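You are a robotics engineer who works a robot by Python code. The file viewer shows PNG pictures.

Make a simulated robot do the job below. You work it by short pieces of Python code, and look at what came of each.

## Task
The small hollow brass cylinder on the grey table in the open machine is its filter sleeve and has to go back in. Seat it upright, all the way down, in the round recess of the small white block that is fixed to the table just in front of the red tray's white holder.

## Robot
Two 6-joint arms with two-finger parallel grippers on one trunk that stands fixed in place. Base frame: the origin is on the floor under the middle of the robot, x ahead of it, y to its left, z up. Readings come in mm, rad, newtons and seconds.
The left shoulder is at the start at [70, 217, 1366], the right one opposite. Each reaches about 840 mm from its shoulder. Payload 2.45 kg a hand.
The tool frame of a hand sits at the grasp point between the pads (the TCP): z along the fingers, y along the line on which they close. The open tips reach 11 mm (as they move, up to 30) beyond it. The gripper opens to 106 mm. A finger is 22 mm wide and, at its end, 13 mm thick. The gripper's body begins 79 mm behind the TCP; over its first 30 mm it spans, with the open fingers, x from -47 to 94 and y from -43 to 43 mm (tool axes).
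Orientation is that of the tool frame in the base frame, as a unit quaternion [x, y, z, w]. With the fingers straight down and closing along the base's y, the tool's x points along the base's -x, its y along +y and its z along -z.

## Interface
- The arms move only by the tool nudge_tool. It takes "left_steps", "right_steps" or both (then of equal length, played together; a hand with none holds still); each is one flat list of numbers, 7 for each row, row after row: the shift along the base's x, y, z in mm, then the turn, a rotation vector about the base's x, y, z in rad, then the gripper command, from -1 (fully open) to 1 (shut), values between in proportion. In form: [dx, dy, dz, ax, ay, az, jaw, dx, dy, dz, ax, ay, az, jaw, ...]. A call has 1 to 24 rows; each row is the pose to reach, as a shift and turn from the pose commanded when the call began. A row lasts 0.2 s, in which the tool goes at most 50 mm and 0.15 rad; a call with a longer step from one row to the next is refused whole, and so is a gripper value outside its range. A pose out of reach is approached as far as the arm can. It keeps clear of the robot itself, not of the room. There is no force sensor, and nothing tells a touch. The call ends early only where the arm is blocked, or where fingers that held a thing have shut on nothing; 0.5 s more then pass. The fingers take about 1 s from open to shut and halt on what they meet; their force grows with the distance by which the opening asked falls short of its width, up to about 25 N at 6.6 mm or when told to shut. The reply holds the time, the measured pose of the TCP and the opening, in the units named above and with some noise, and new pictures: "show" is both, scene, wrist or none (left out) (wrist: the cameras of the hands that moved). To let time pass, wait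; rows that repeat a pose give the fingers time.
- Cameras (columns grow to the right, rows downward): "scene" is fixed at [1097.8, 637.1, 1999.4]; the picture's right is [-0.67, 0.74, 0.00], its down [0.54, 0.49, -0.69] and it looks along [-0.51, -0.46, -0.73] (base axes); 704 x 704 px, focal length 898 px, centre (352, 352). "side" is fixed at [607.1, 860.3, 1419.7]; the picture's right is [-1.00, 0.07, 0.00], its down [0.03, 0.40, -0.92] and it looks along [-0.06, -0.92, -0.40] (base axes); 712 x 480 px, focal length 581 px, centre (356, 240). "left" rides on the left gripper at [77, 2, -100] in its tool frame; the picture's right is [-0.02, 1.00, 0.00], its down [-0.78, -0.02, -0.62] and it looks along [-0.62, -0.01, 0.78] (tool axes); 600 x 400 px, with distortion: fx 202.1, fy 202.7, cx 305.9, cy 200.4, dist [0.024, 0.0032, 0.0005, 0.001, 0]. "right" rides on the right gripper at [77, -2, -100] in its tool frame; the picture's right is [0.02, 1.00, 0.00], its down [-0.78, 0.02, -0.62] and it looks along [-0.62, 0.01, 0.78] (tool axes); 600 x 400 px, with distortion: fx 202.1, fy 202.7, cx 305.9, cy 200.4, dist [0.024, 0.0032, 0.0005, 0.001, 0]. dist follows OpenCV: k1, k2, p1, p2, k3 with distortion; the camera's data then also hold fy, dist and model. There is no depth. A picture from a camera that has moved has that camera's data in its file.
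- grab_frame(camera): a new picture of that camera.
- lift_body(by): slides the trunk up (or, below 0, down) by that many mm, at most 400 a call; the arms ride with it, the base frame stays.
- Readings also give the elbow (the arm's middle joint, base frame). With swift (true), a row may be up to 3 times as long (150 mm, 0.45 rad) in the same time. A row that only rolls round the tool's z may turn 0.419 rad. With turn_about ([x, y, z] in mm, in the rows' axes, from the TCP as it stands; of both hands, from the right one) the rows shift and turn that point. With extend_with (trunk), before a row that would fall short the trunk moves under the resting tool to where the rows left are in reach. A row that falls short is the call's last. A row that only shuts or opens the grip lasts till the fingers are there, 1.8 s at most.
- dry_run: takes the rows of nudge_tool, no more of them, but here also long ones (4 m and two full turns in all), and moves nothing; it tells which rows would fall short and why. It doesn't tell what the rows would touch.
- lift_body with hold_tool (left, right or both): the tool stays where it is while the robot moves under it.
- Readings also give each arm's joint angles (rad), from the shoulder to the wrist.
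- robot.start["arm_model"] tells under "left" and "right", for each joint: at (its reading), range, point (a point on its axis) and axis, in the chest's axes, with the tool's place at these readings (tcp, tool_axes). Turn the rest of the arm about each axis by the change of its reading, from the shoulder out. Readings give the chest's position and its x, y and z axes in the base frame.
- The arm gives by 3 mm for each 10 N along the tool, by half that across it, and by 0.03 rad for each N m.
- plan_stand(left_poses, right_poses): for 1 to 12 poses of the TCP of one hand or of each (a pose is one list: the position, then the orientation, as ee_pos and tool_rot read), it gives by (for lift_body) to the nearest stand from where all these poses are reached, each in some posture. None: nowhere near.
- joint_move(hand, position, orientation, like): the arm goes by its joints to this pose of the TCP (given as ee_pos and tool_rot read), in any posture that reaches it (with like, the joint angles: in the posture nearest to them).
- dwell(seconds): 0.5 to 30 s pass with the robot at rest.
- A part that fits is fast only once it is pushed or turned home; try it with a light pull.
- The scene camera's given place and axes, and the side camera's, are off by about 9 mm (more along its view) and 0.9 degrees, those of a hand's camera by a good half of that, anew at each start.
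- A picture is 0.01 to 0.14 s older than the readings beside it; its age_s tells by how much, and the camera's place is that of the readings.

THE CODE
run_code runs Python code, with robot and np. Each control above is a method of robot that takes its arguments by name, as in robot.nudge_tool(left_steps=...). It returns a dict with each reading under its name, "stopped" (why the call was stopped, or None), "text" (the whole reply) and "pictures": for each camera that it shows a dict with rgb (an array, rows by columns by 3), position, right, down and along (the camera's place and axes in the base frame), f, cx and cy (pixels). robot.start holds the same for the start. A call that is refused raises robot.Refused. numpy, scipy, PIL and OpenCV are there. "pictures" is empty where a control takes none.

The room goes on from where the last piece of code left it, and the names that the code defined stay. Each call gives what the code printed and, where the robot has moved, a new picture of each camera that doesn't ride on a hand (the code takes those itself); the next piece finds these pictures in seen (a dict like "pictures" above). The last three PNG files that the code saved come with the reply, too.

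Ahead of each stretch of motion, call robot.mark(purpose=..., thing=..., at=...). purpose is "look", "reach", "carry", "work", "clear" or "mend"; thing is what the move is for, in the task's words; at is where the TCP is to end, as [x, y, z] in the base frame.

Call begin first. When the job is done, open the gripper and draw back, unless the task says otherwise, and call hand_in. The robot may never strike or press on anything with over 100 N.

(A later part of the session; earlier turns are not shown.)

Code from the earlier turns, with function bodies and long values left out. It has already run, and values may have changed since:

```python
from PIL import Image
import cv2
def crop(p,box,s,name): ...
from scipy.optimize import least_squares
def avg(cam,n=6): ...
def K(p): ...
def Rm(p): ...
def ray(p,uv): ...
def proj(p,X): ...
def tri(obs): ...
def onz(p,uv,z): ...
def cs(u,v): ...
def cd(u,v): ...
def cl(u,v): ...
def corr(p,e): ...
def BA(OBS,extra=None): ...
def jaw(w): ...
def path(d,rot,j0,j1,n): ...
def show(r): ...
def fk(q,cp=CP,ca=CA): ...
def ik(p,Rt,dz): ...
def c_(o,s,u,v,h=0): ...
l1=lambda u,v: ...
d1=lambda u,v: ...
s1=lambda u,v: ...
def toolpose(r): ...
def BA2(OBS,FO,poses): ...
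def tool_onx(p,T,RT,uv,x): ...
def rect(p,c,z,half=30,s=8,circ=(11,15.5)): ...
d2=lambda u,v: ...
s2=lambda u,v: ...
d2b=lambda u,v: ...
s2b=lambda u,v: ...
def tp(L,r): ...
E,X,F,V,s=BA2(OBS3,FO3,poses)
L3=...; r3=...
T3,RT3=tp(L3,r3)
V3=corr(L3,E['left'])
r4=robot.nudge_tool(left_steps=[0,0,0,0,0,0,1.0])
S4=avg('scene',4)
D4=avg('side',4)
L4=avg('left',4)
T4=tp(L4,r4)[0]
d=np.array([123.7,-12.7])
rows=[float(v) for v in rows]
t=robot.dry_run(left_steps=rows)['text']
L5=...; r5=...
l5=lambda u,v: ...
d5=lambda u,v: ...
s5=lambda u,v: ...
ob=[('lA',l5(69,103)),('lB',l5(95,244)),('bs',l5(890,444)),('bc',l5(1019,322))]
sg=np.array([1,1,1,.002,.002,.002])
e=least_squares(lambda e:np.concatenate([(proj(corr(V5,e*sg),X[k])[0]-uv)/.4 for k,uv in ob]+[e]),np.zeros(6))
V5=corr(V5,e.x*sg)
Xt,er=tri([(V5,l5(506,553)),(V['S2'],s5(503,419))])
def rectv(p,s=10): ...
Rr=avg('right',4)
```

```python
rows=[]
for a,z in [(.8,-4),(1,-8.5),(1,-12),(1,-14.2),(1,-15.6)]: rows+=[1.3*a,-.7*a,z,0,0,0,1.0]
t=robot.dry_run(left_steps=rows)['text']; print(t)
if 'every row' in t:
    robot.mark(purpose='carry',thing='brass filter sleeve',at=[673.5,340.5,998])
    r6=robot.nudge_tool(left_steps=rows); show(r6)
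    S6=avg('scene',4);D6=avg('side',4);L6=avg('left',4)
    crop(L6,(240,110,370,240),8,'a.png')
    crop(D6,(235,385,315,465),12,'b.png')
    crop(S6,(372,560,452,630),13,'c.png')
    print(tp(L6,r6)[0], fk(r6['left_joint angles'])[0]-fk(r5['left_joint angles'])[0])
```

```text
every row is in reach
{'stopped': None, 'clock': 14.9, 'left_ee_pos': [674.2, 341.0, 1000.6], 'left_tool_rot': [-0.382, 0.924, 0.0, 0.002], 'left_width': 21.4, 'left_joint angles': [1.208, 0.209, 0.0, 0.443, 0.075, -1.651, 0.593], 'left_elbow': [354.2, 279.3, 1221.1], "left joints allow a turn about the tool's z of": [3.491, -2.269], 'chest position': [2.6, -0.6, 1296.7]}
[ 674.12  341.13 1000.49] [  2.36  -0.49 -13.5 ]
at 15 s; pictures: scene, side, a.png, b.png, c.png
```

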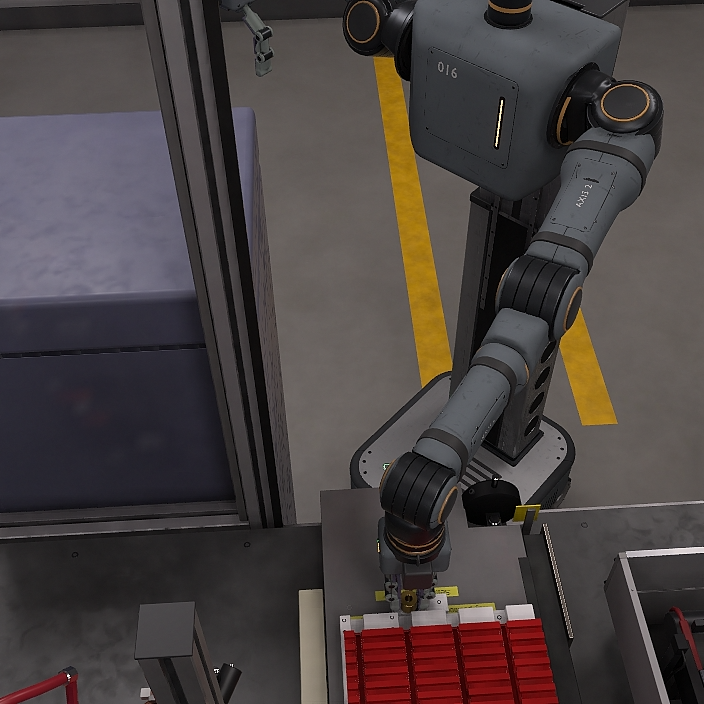

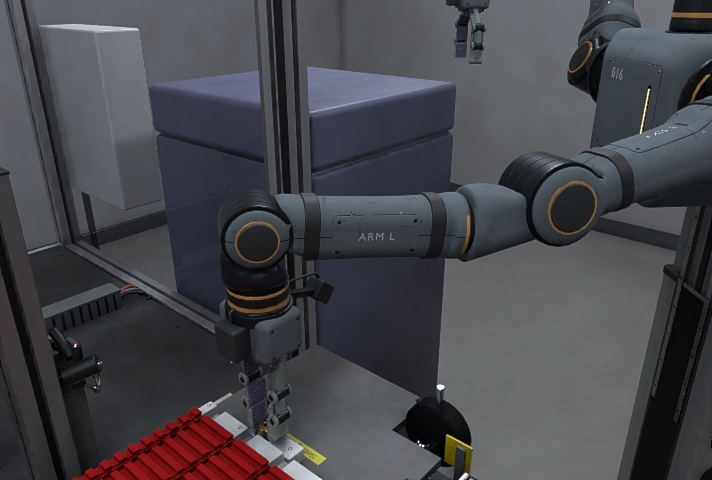

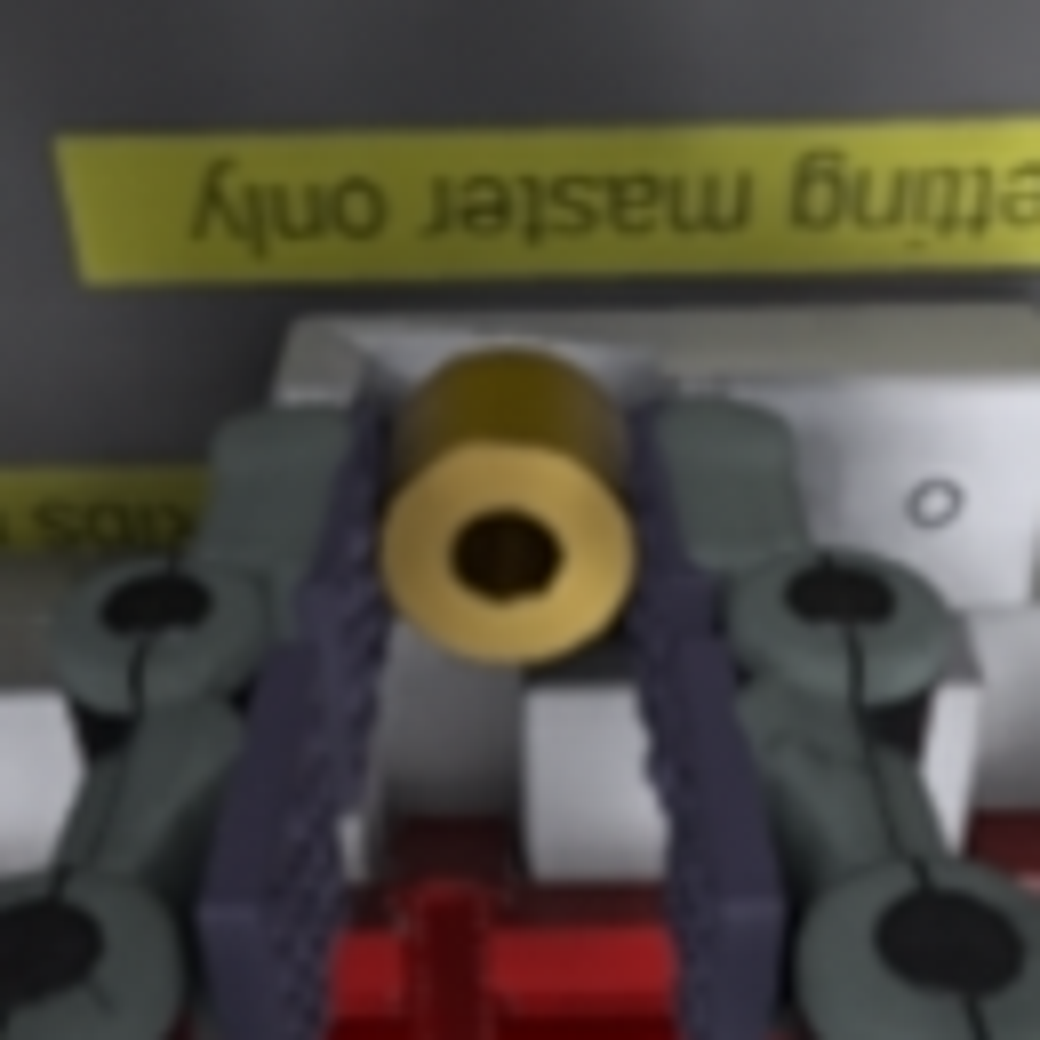

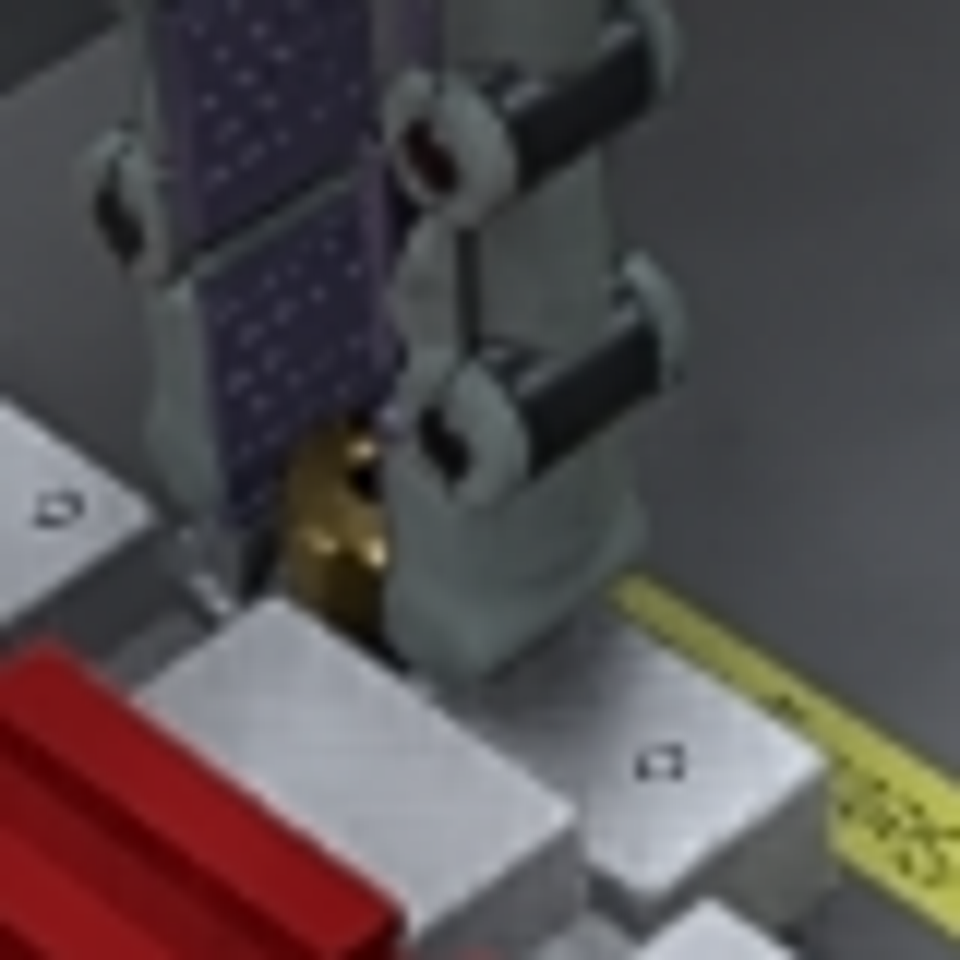

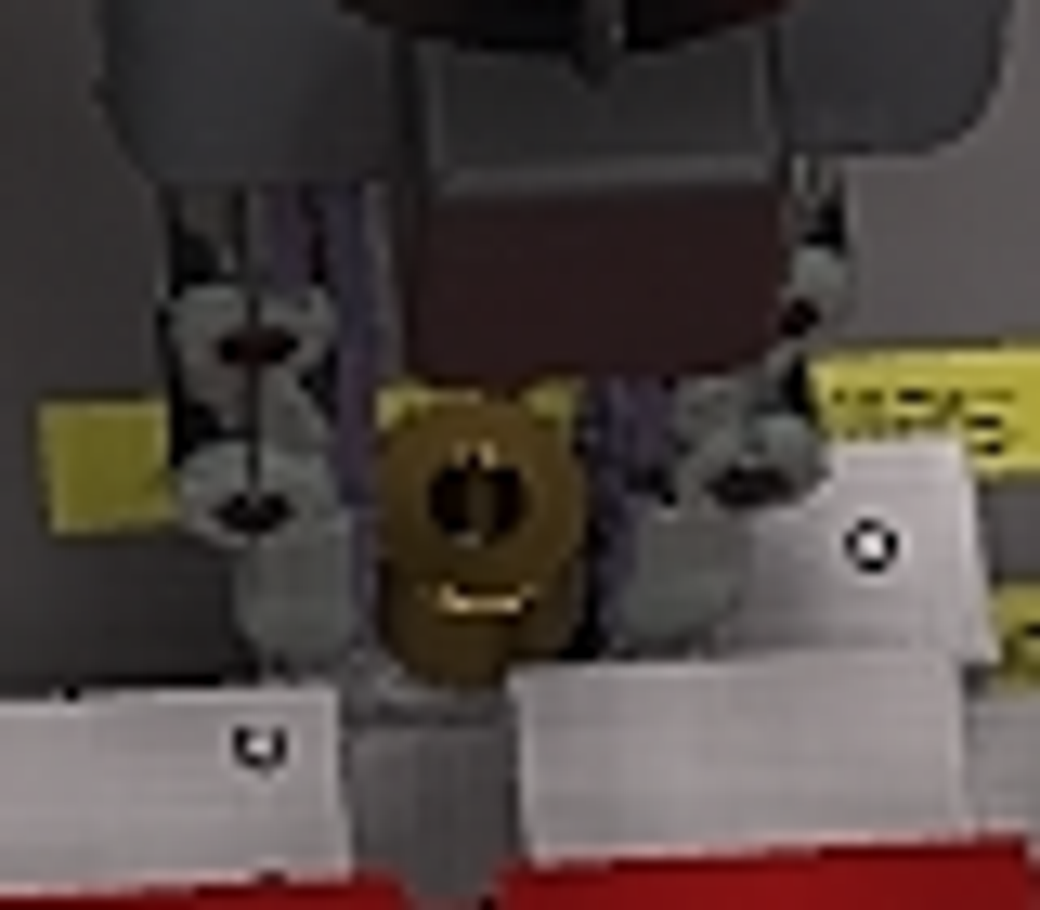

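```python
robot.mark(purpose='clear',thing='brass filter sleeve',at=[662,329,1080])
r=robot.nudge_tool(left_steps=[0,0,1.4,0,0,0,1.0, 0,0,1.4,0,0,0,jaw(38)]); show(r)
rows=[]
for b,z in [(0,8),(0,26),(3,50),(8,70),(12,80)]: rows+=[-b,-b,z,0,0,0,jaw(38)]
t=robot.dry_run(left_steps=rows)['text']; print(t)
if r['left_width']>33 and 'every row' in t:
    r7=robot.nudge_tool(left_steps=rows); show(r7)
S7=avg('scene',4);D7=avg('side',4);L7=avg('left',4)
crop(L7,(255,105,365,195),10,'a.png')
crop(D7,(235,395,315,465),12,'b.png')
crop(S7,(372,570,452,630),13,'c.png')
```

```text
{'stopped': None, 'clock': 15.9, 'left_ee_pos': [674.8, 341.1, 999.5], 'left_tool_rot': [-0.382, 0.924, 0.001, 0.001], 'left_width': 37.6, 'left_joint angles': [1.203, 0.208, 0.0, 0.452, 0.073, -1.655, 0.595], 'left_elbow': [352.8, 277.7, 1220.0], "left joints allow a turn about the tool's z of": [3.491, -2.269], 'chest position': [3.3, -0.2, 1296.6]}
every row is in reach
{'stopped': None, 'clock': 17.9, 'left_ee_pos': [660.3, 329.4, 1079.8], 'left_tool_rot': [-0.382, 0.924, 0.001, 0.001], 'left_width': 37.6, 'left_joint angles': [1.171, 0.204, 0.0, 0.761, 0.084, -1.932, 0.623], 'left_elbow': [348.7, 274.2, 1210.2], "left joints allow a turn about the tool's z of": [3.491, -2.269], 'chest position': [3.4, -0.2, 1296.6]}
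at 18 s; pictures: scene, side, a.png, b.png, c.png
```

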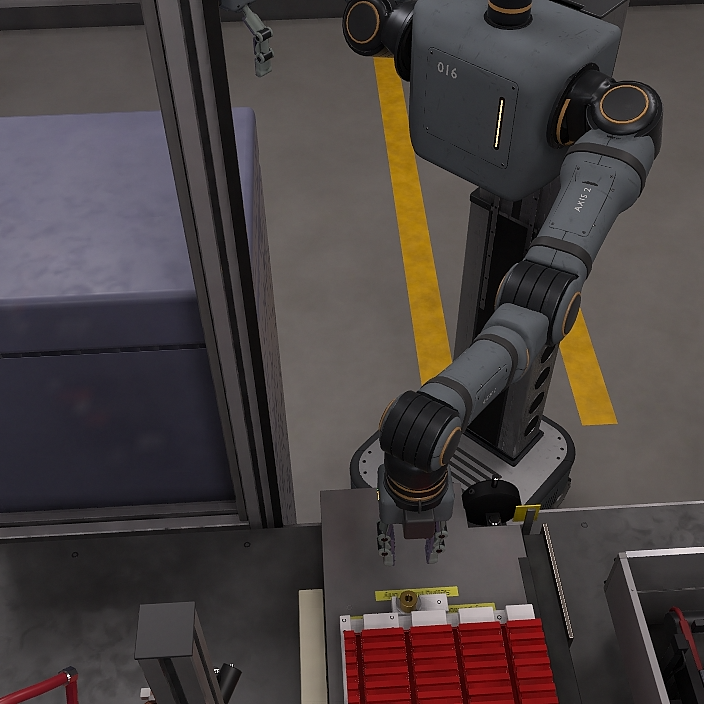

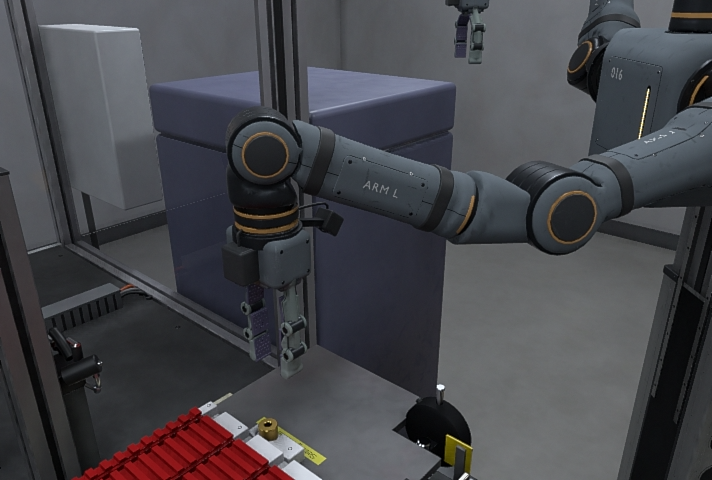

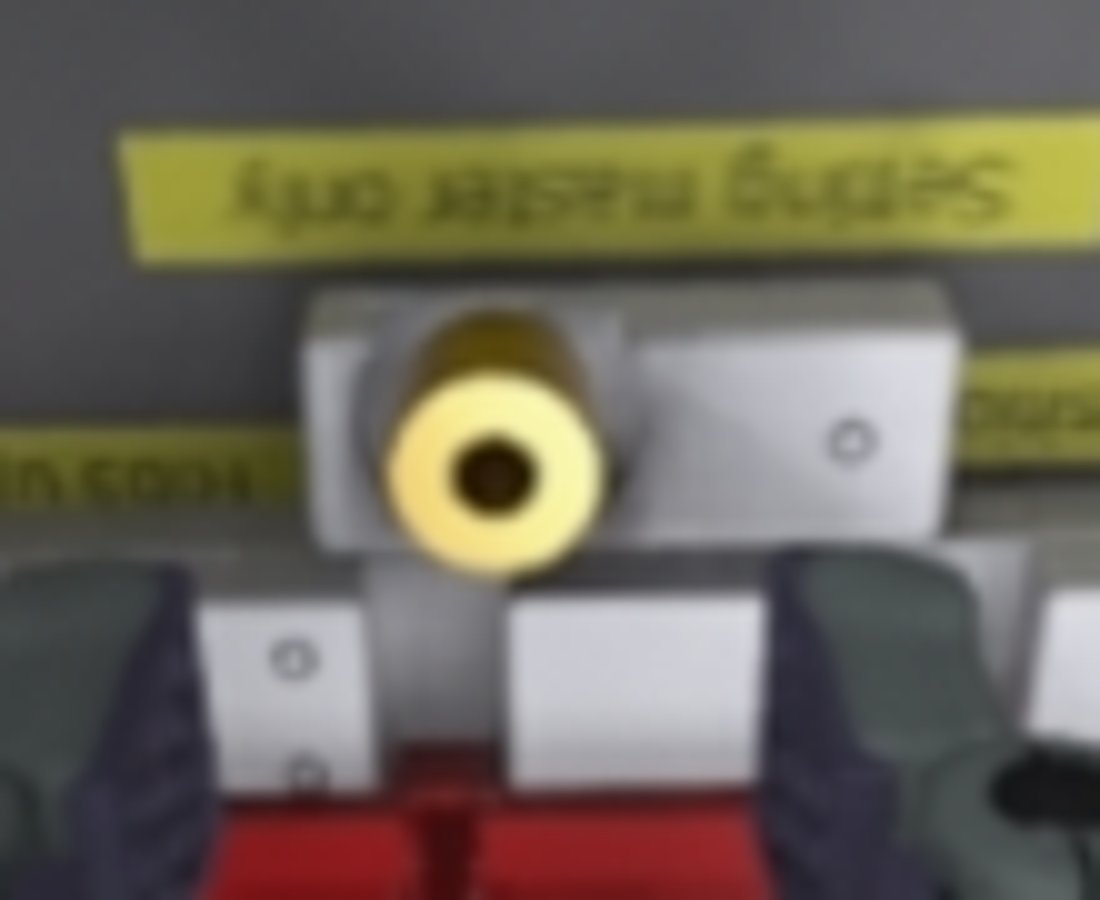

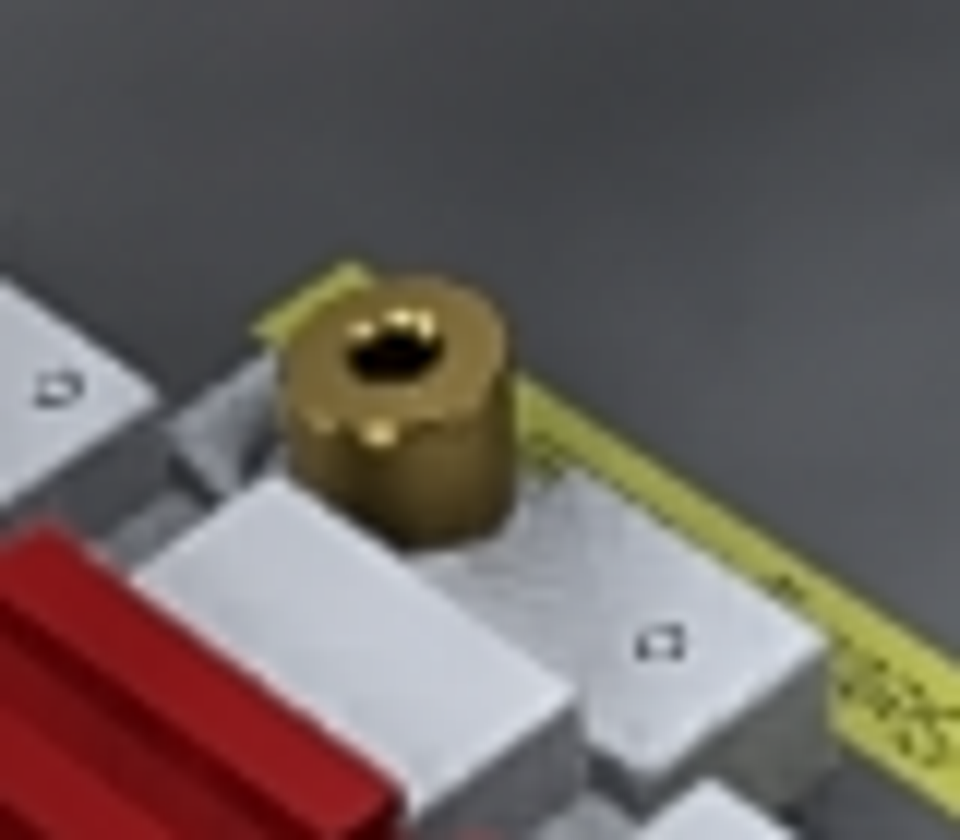

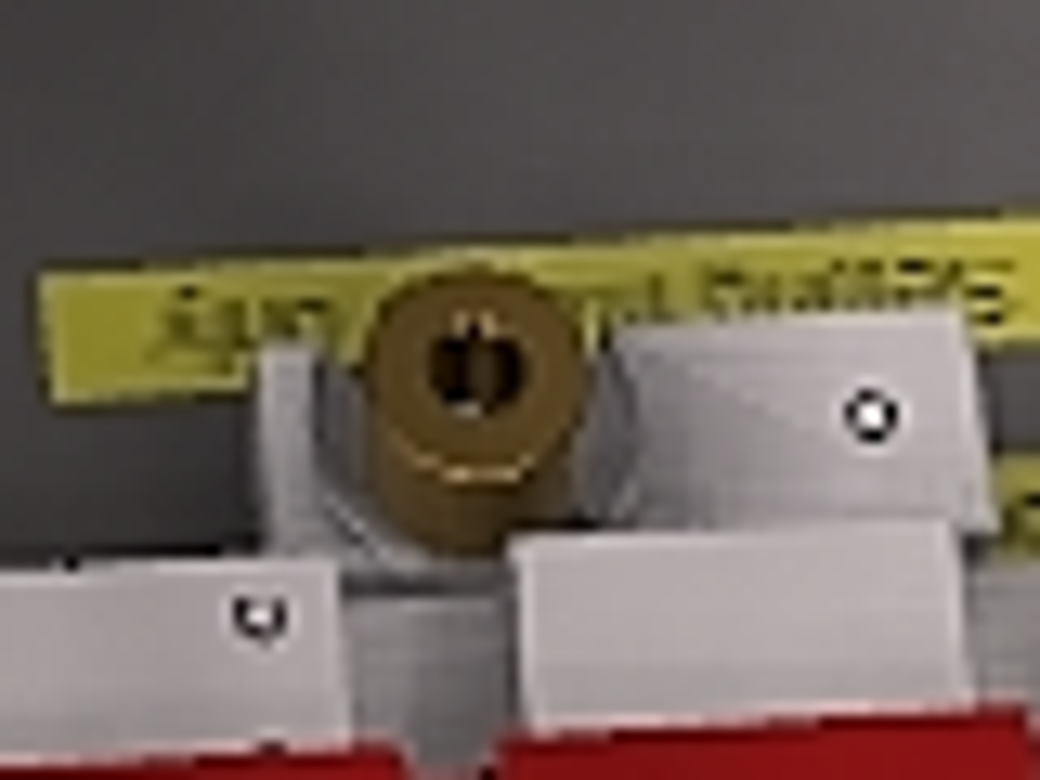

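```python
l7=lambda u,v:c_((255,105),10,u,v,.5)
V7=corr(L7,E['left'])
ob=[('lA',l7(117,132)),('lB',l7(137,267)),('bs',l7(852,441)),('bc',l7(963,328)),('hs',l7(294,659)),('h2',l7(508,598))]
e=least_squares(lambda e:np.concatenate([(proj(corr(V7,e*sg),X[k])[0]-uv)/.4 for k,uv in ob]+[e]),np.zeros(6))
V7=corr(V7,e.x*sg)
Xt,er=tri([(V7,l7(494,475)),(V['S2'],c_((372,570),13,477,367)),(V['D2'],c_((235,395),12,396,352))])
print('top minus recess screw',Xt-X['rs'],er,'sleeve height',X['top'][2]-X['lA'][2])
Image.fromarray(np.vstack([np.hstack([rect(dict(p,rgb=q['rgb']),X['rs'],z) for p,q in [(V['S2'],S7),(V['D2'],D7),(V7,L7)]]) for z in [X['rs'][2],Xt[2]]])).save('a.png')
```

```text
top minus recess screw [ 0.74  0.39 17.72] [array([ 0.09, -0.08]), array([-0.03, -0.09]), array([-0.13, -0.03])] sleeve height 17.159830811093684
at 18 s; pictures: a.png
```

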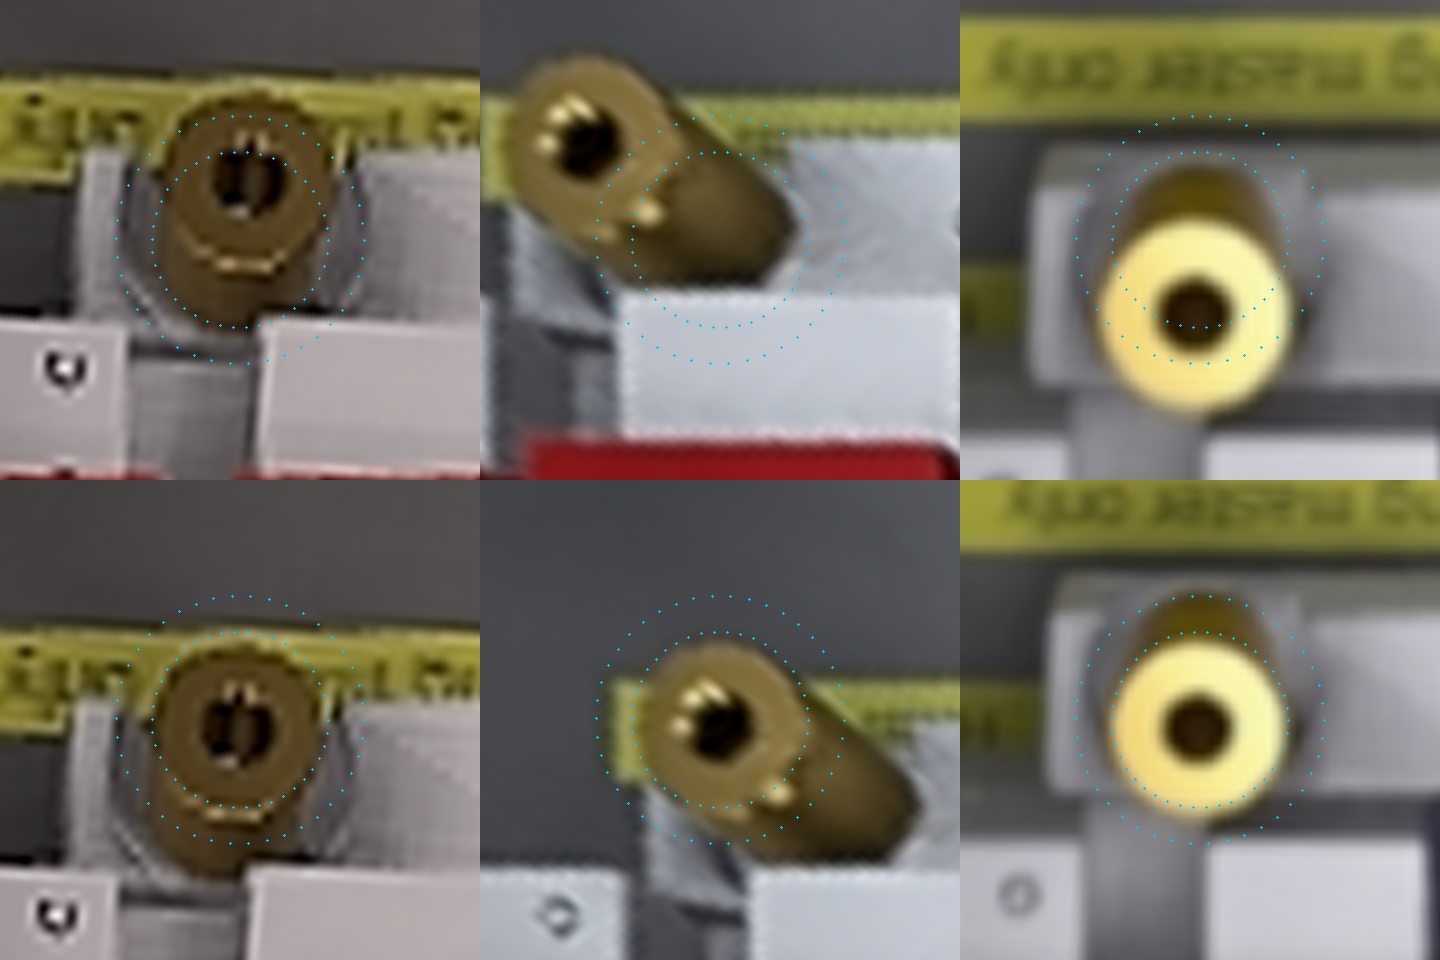

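Request:
hand_in()

```text
Handed in.
```

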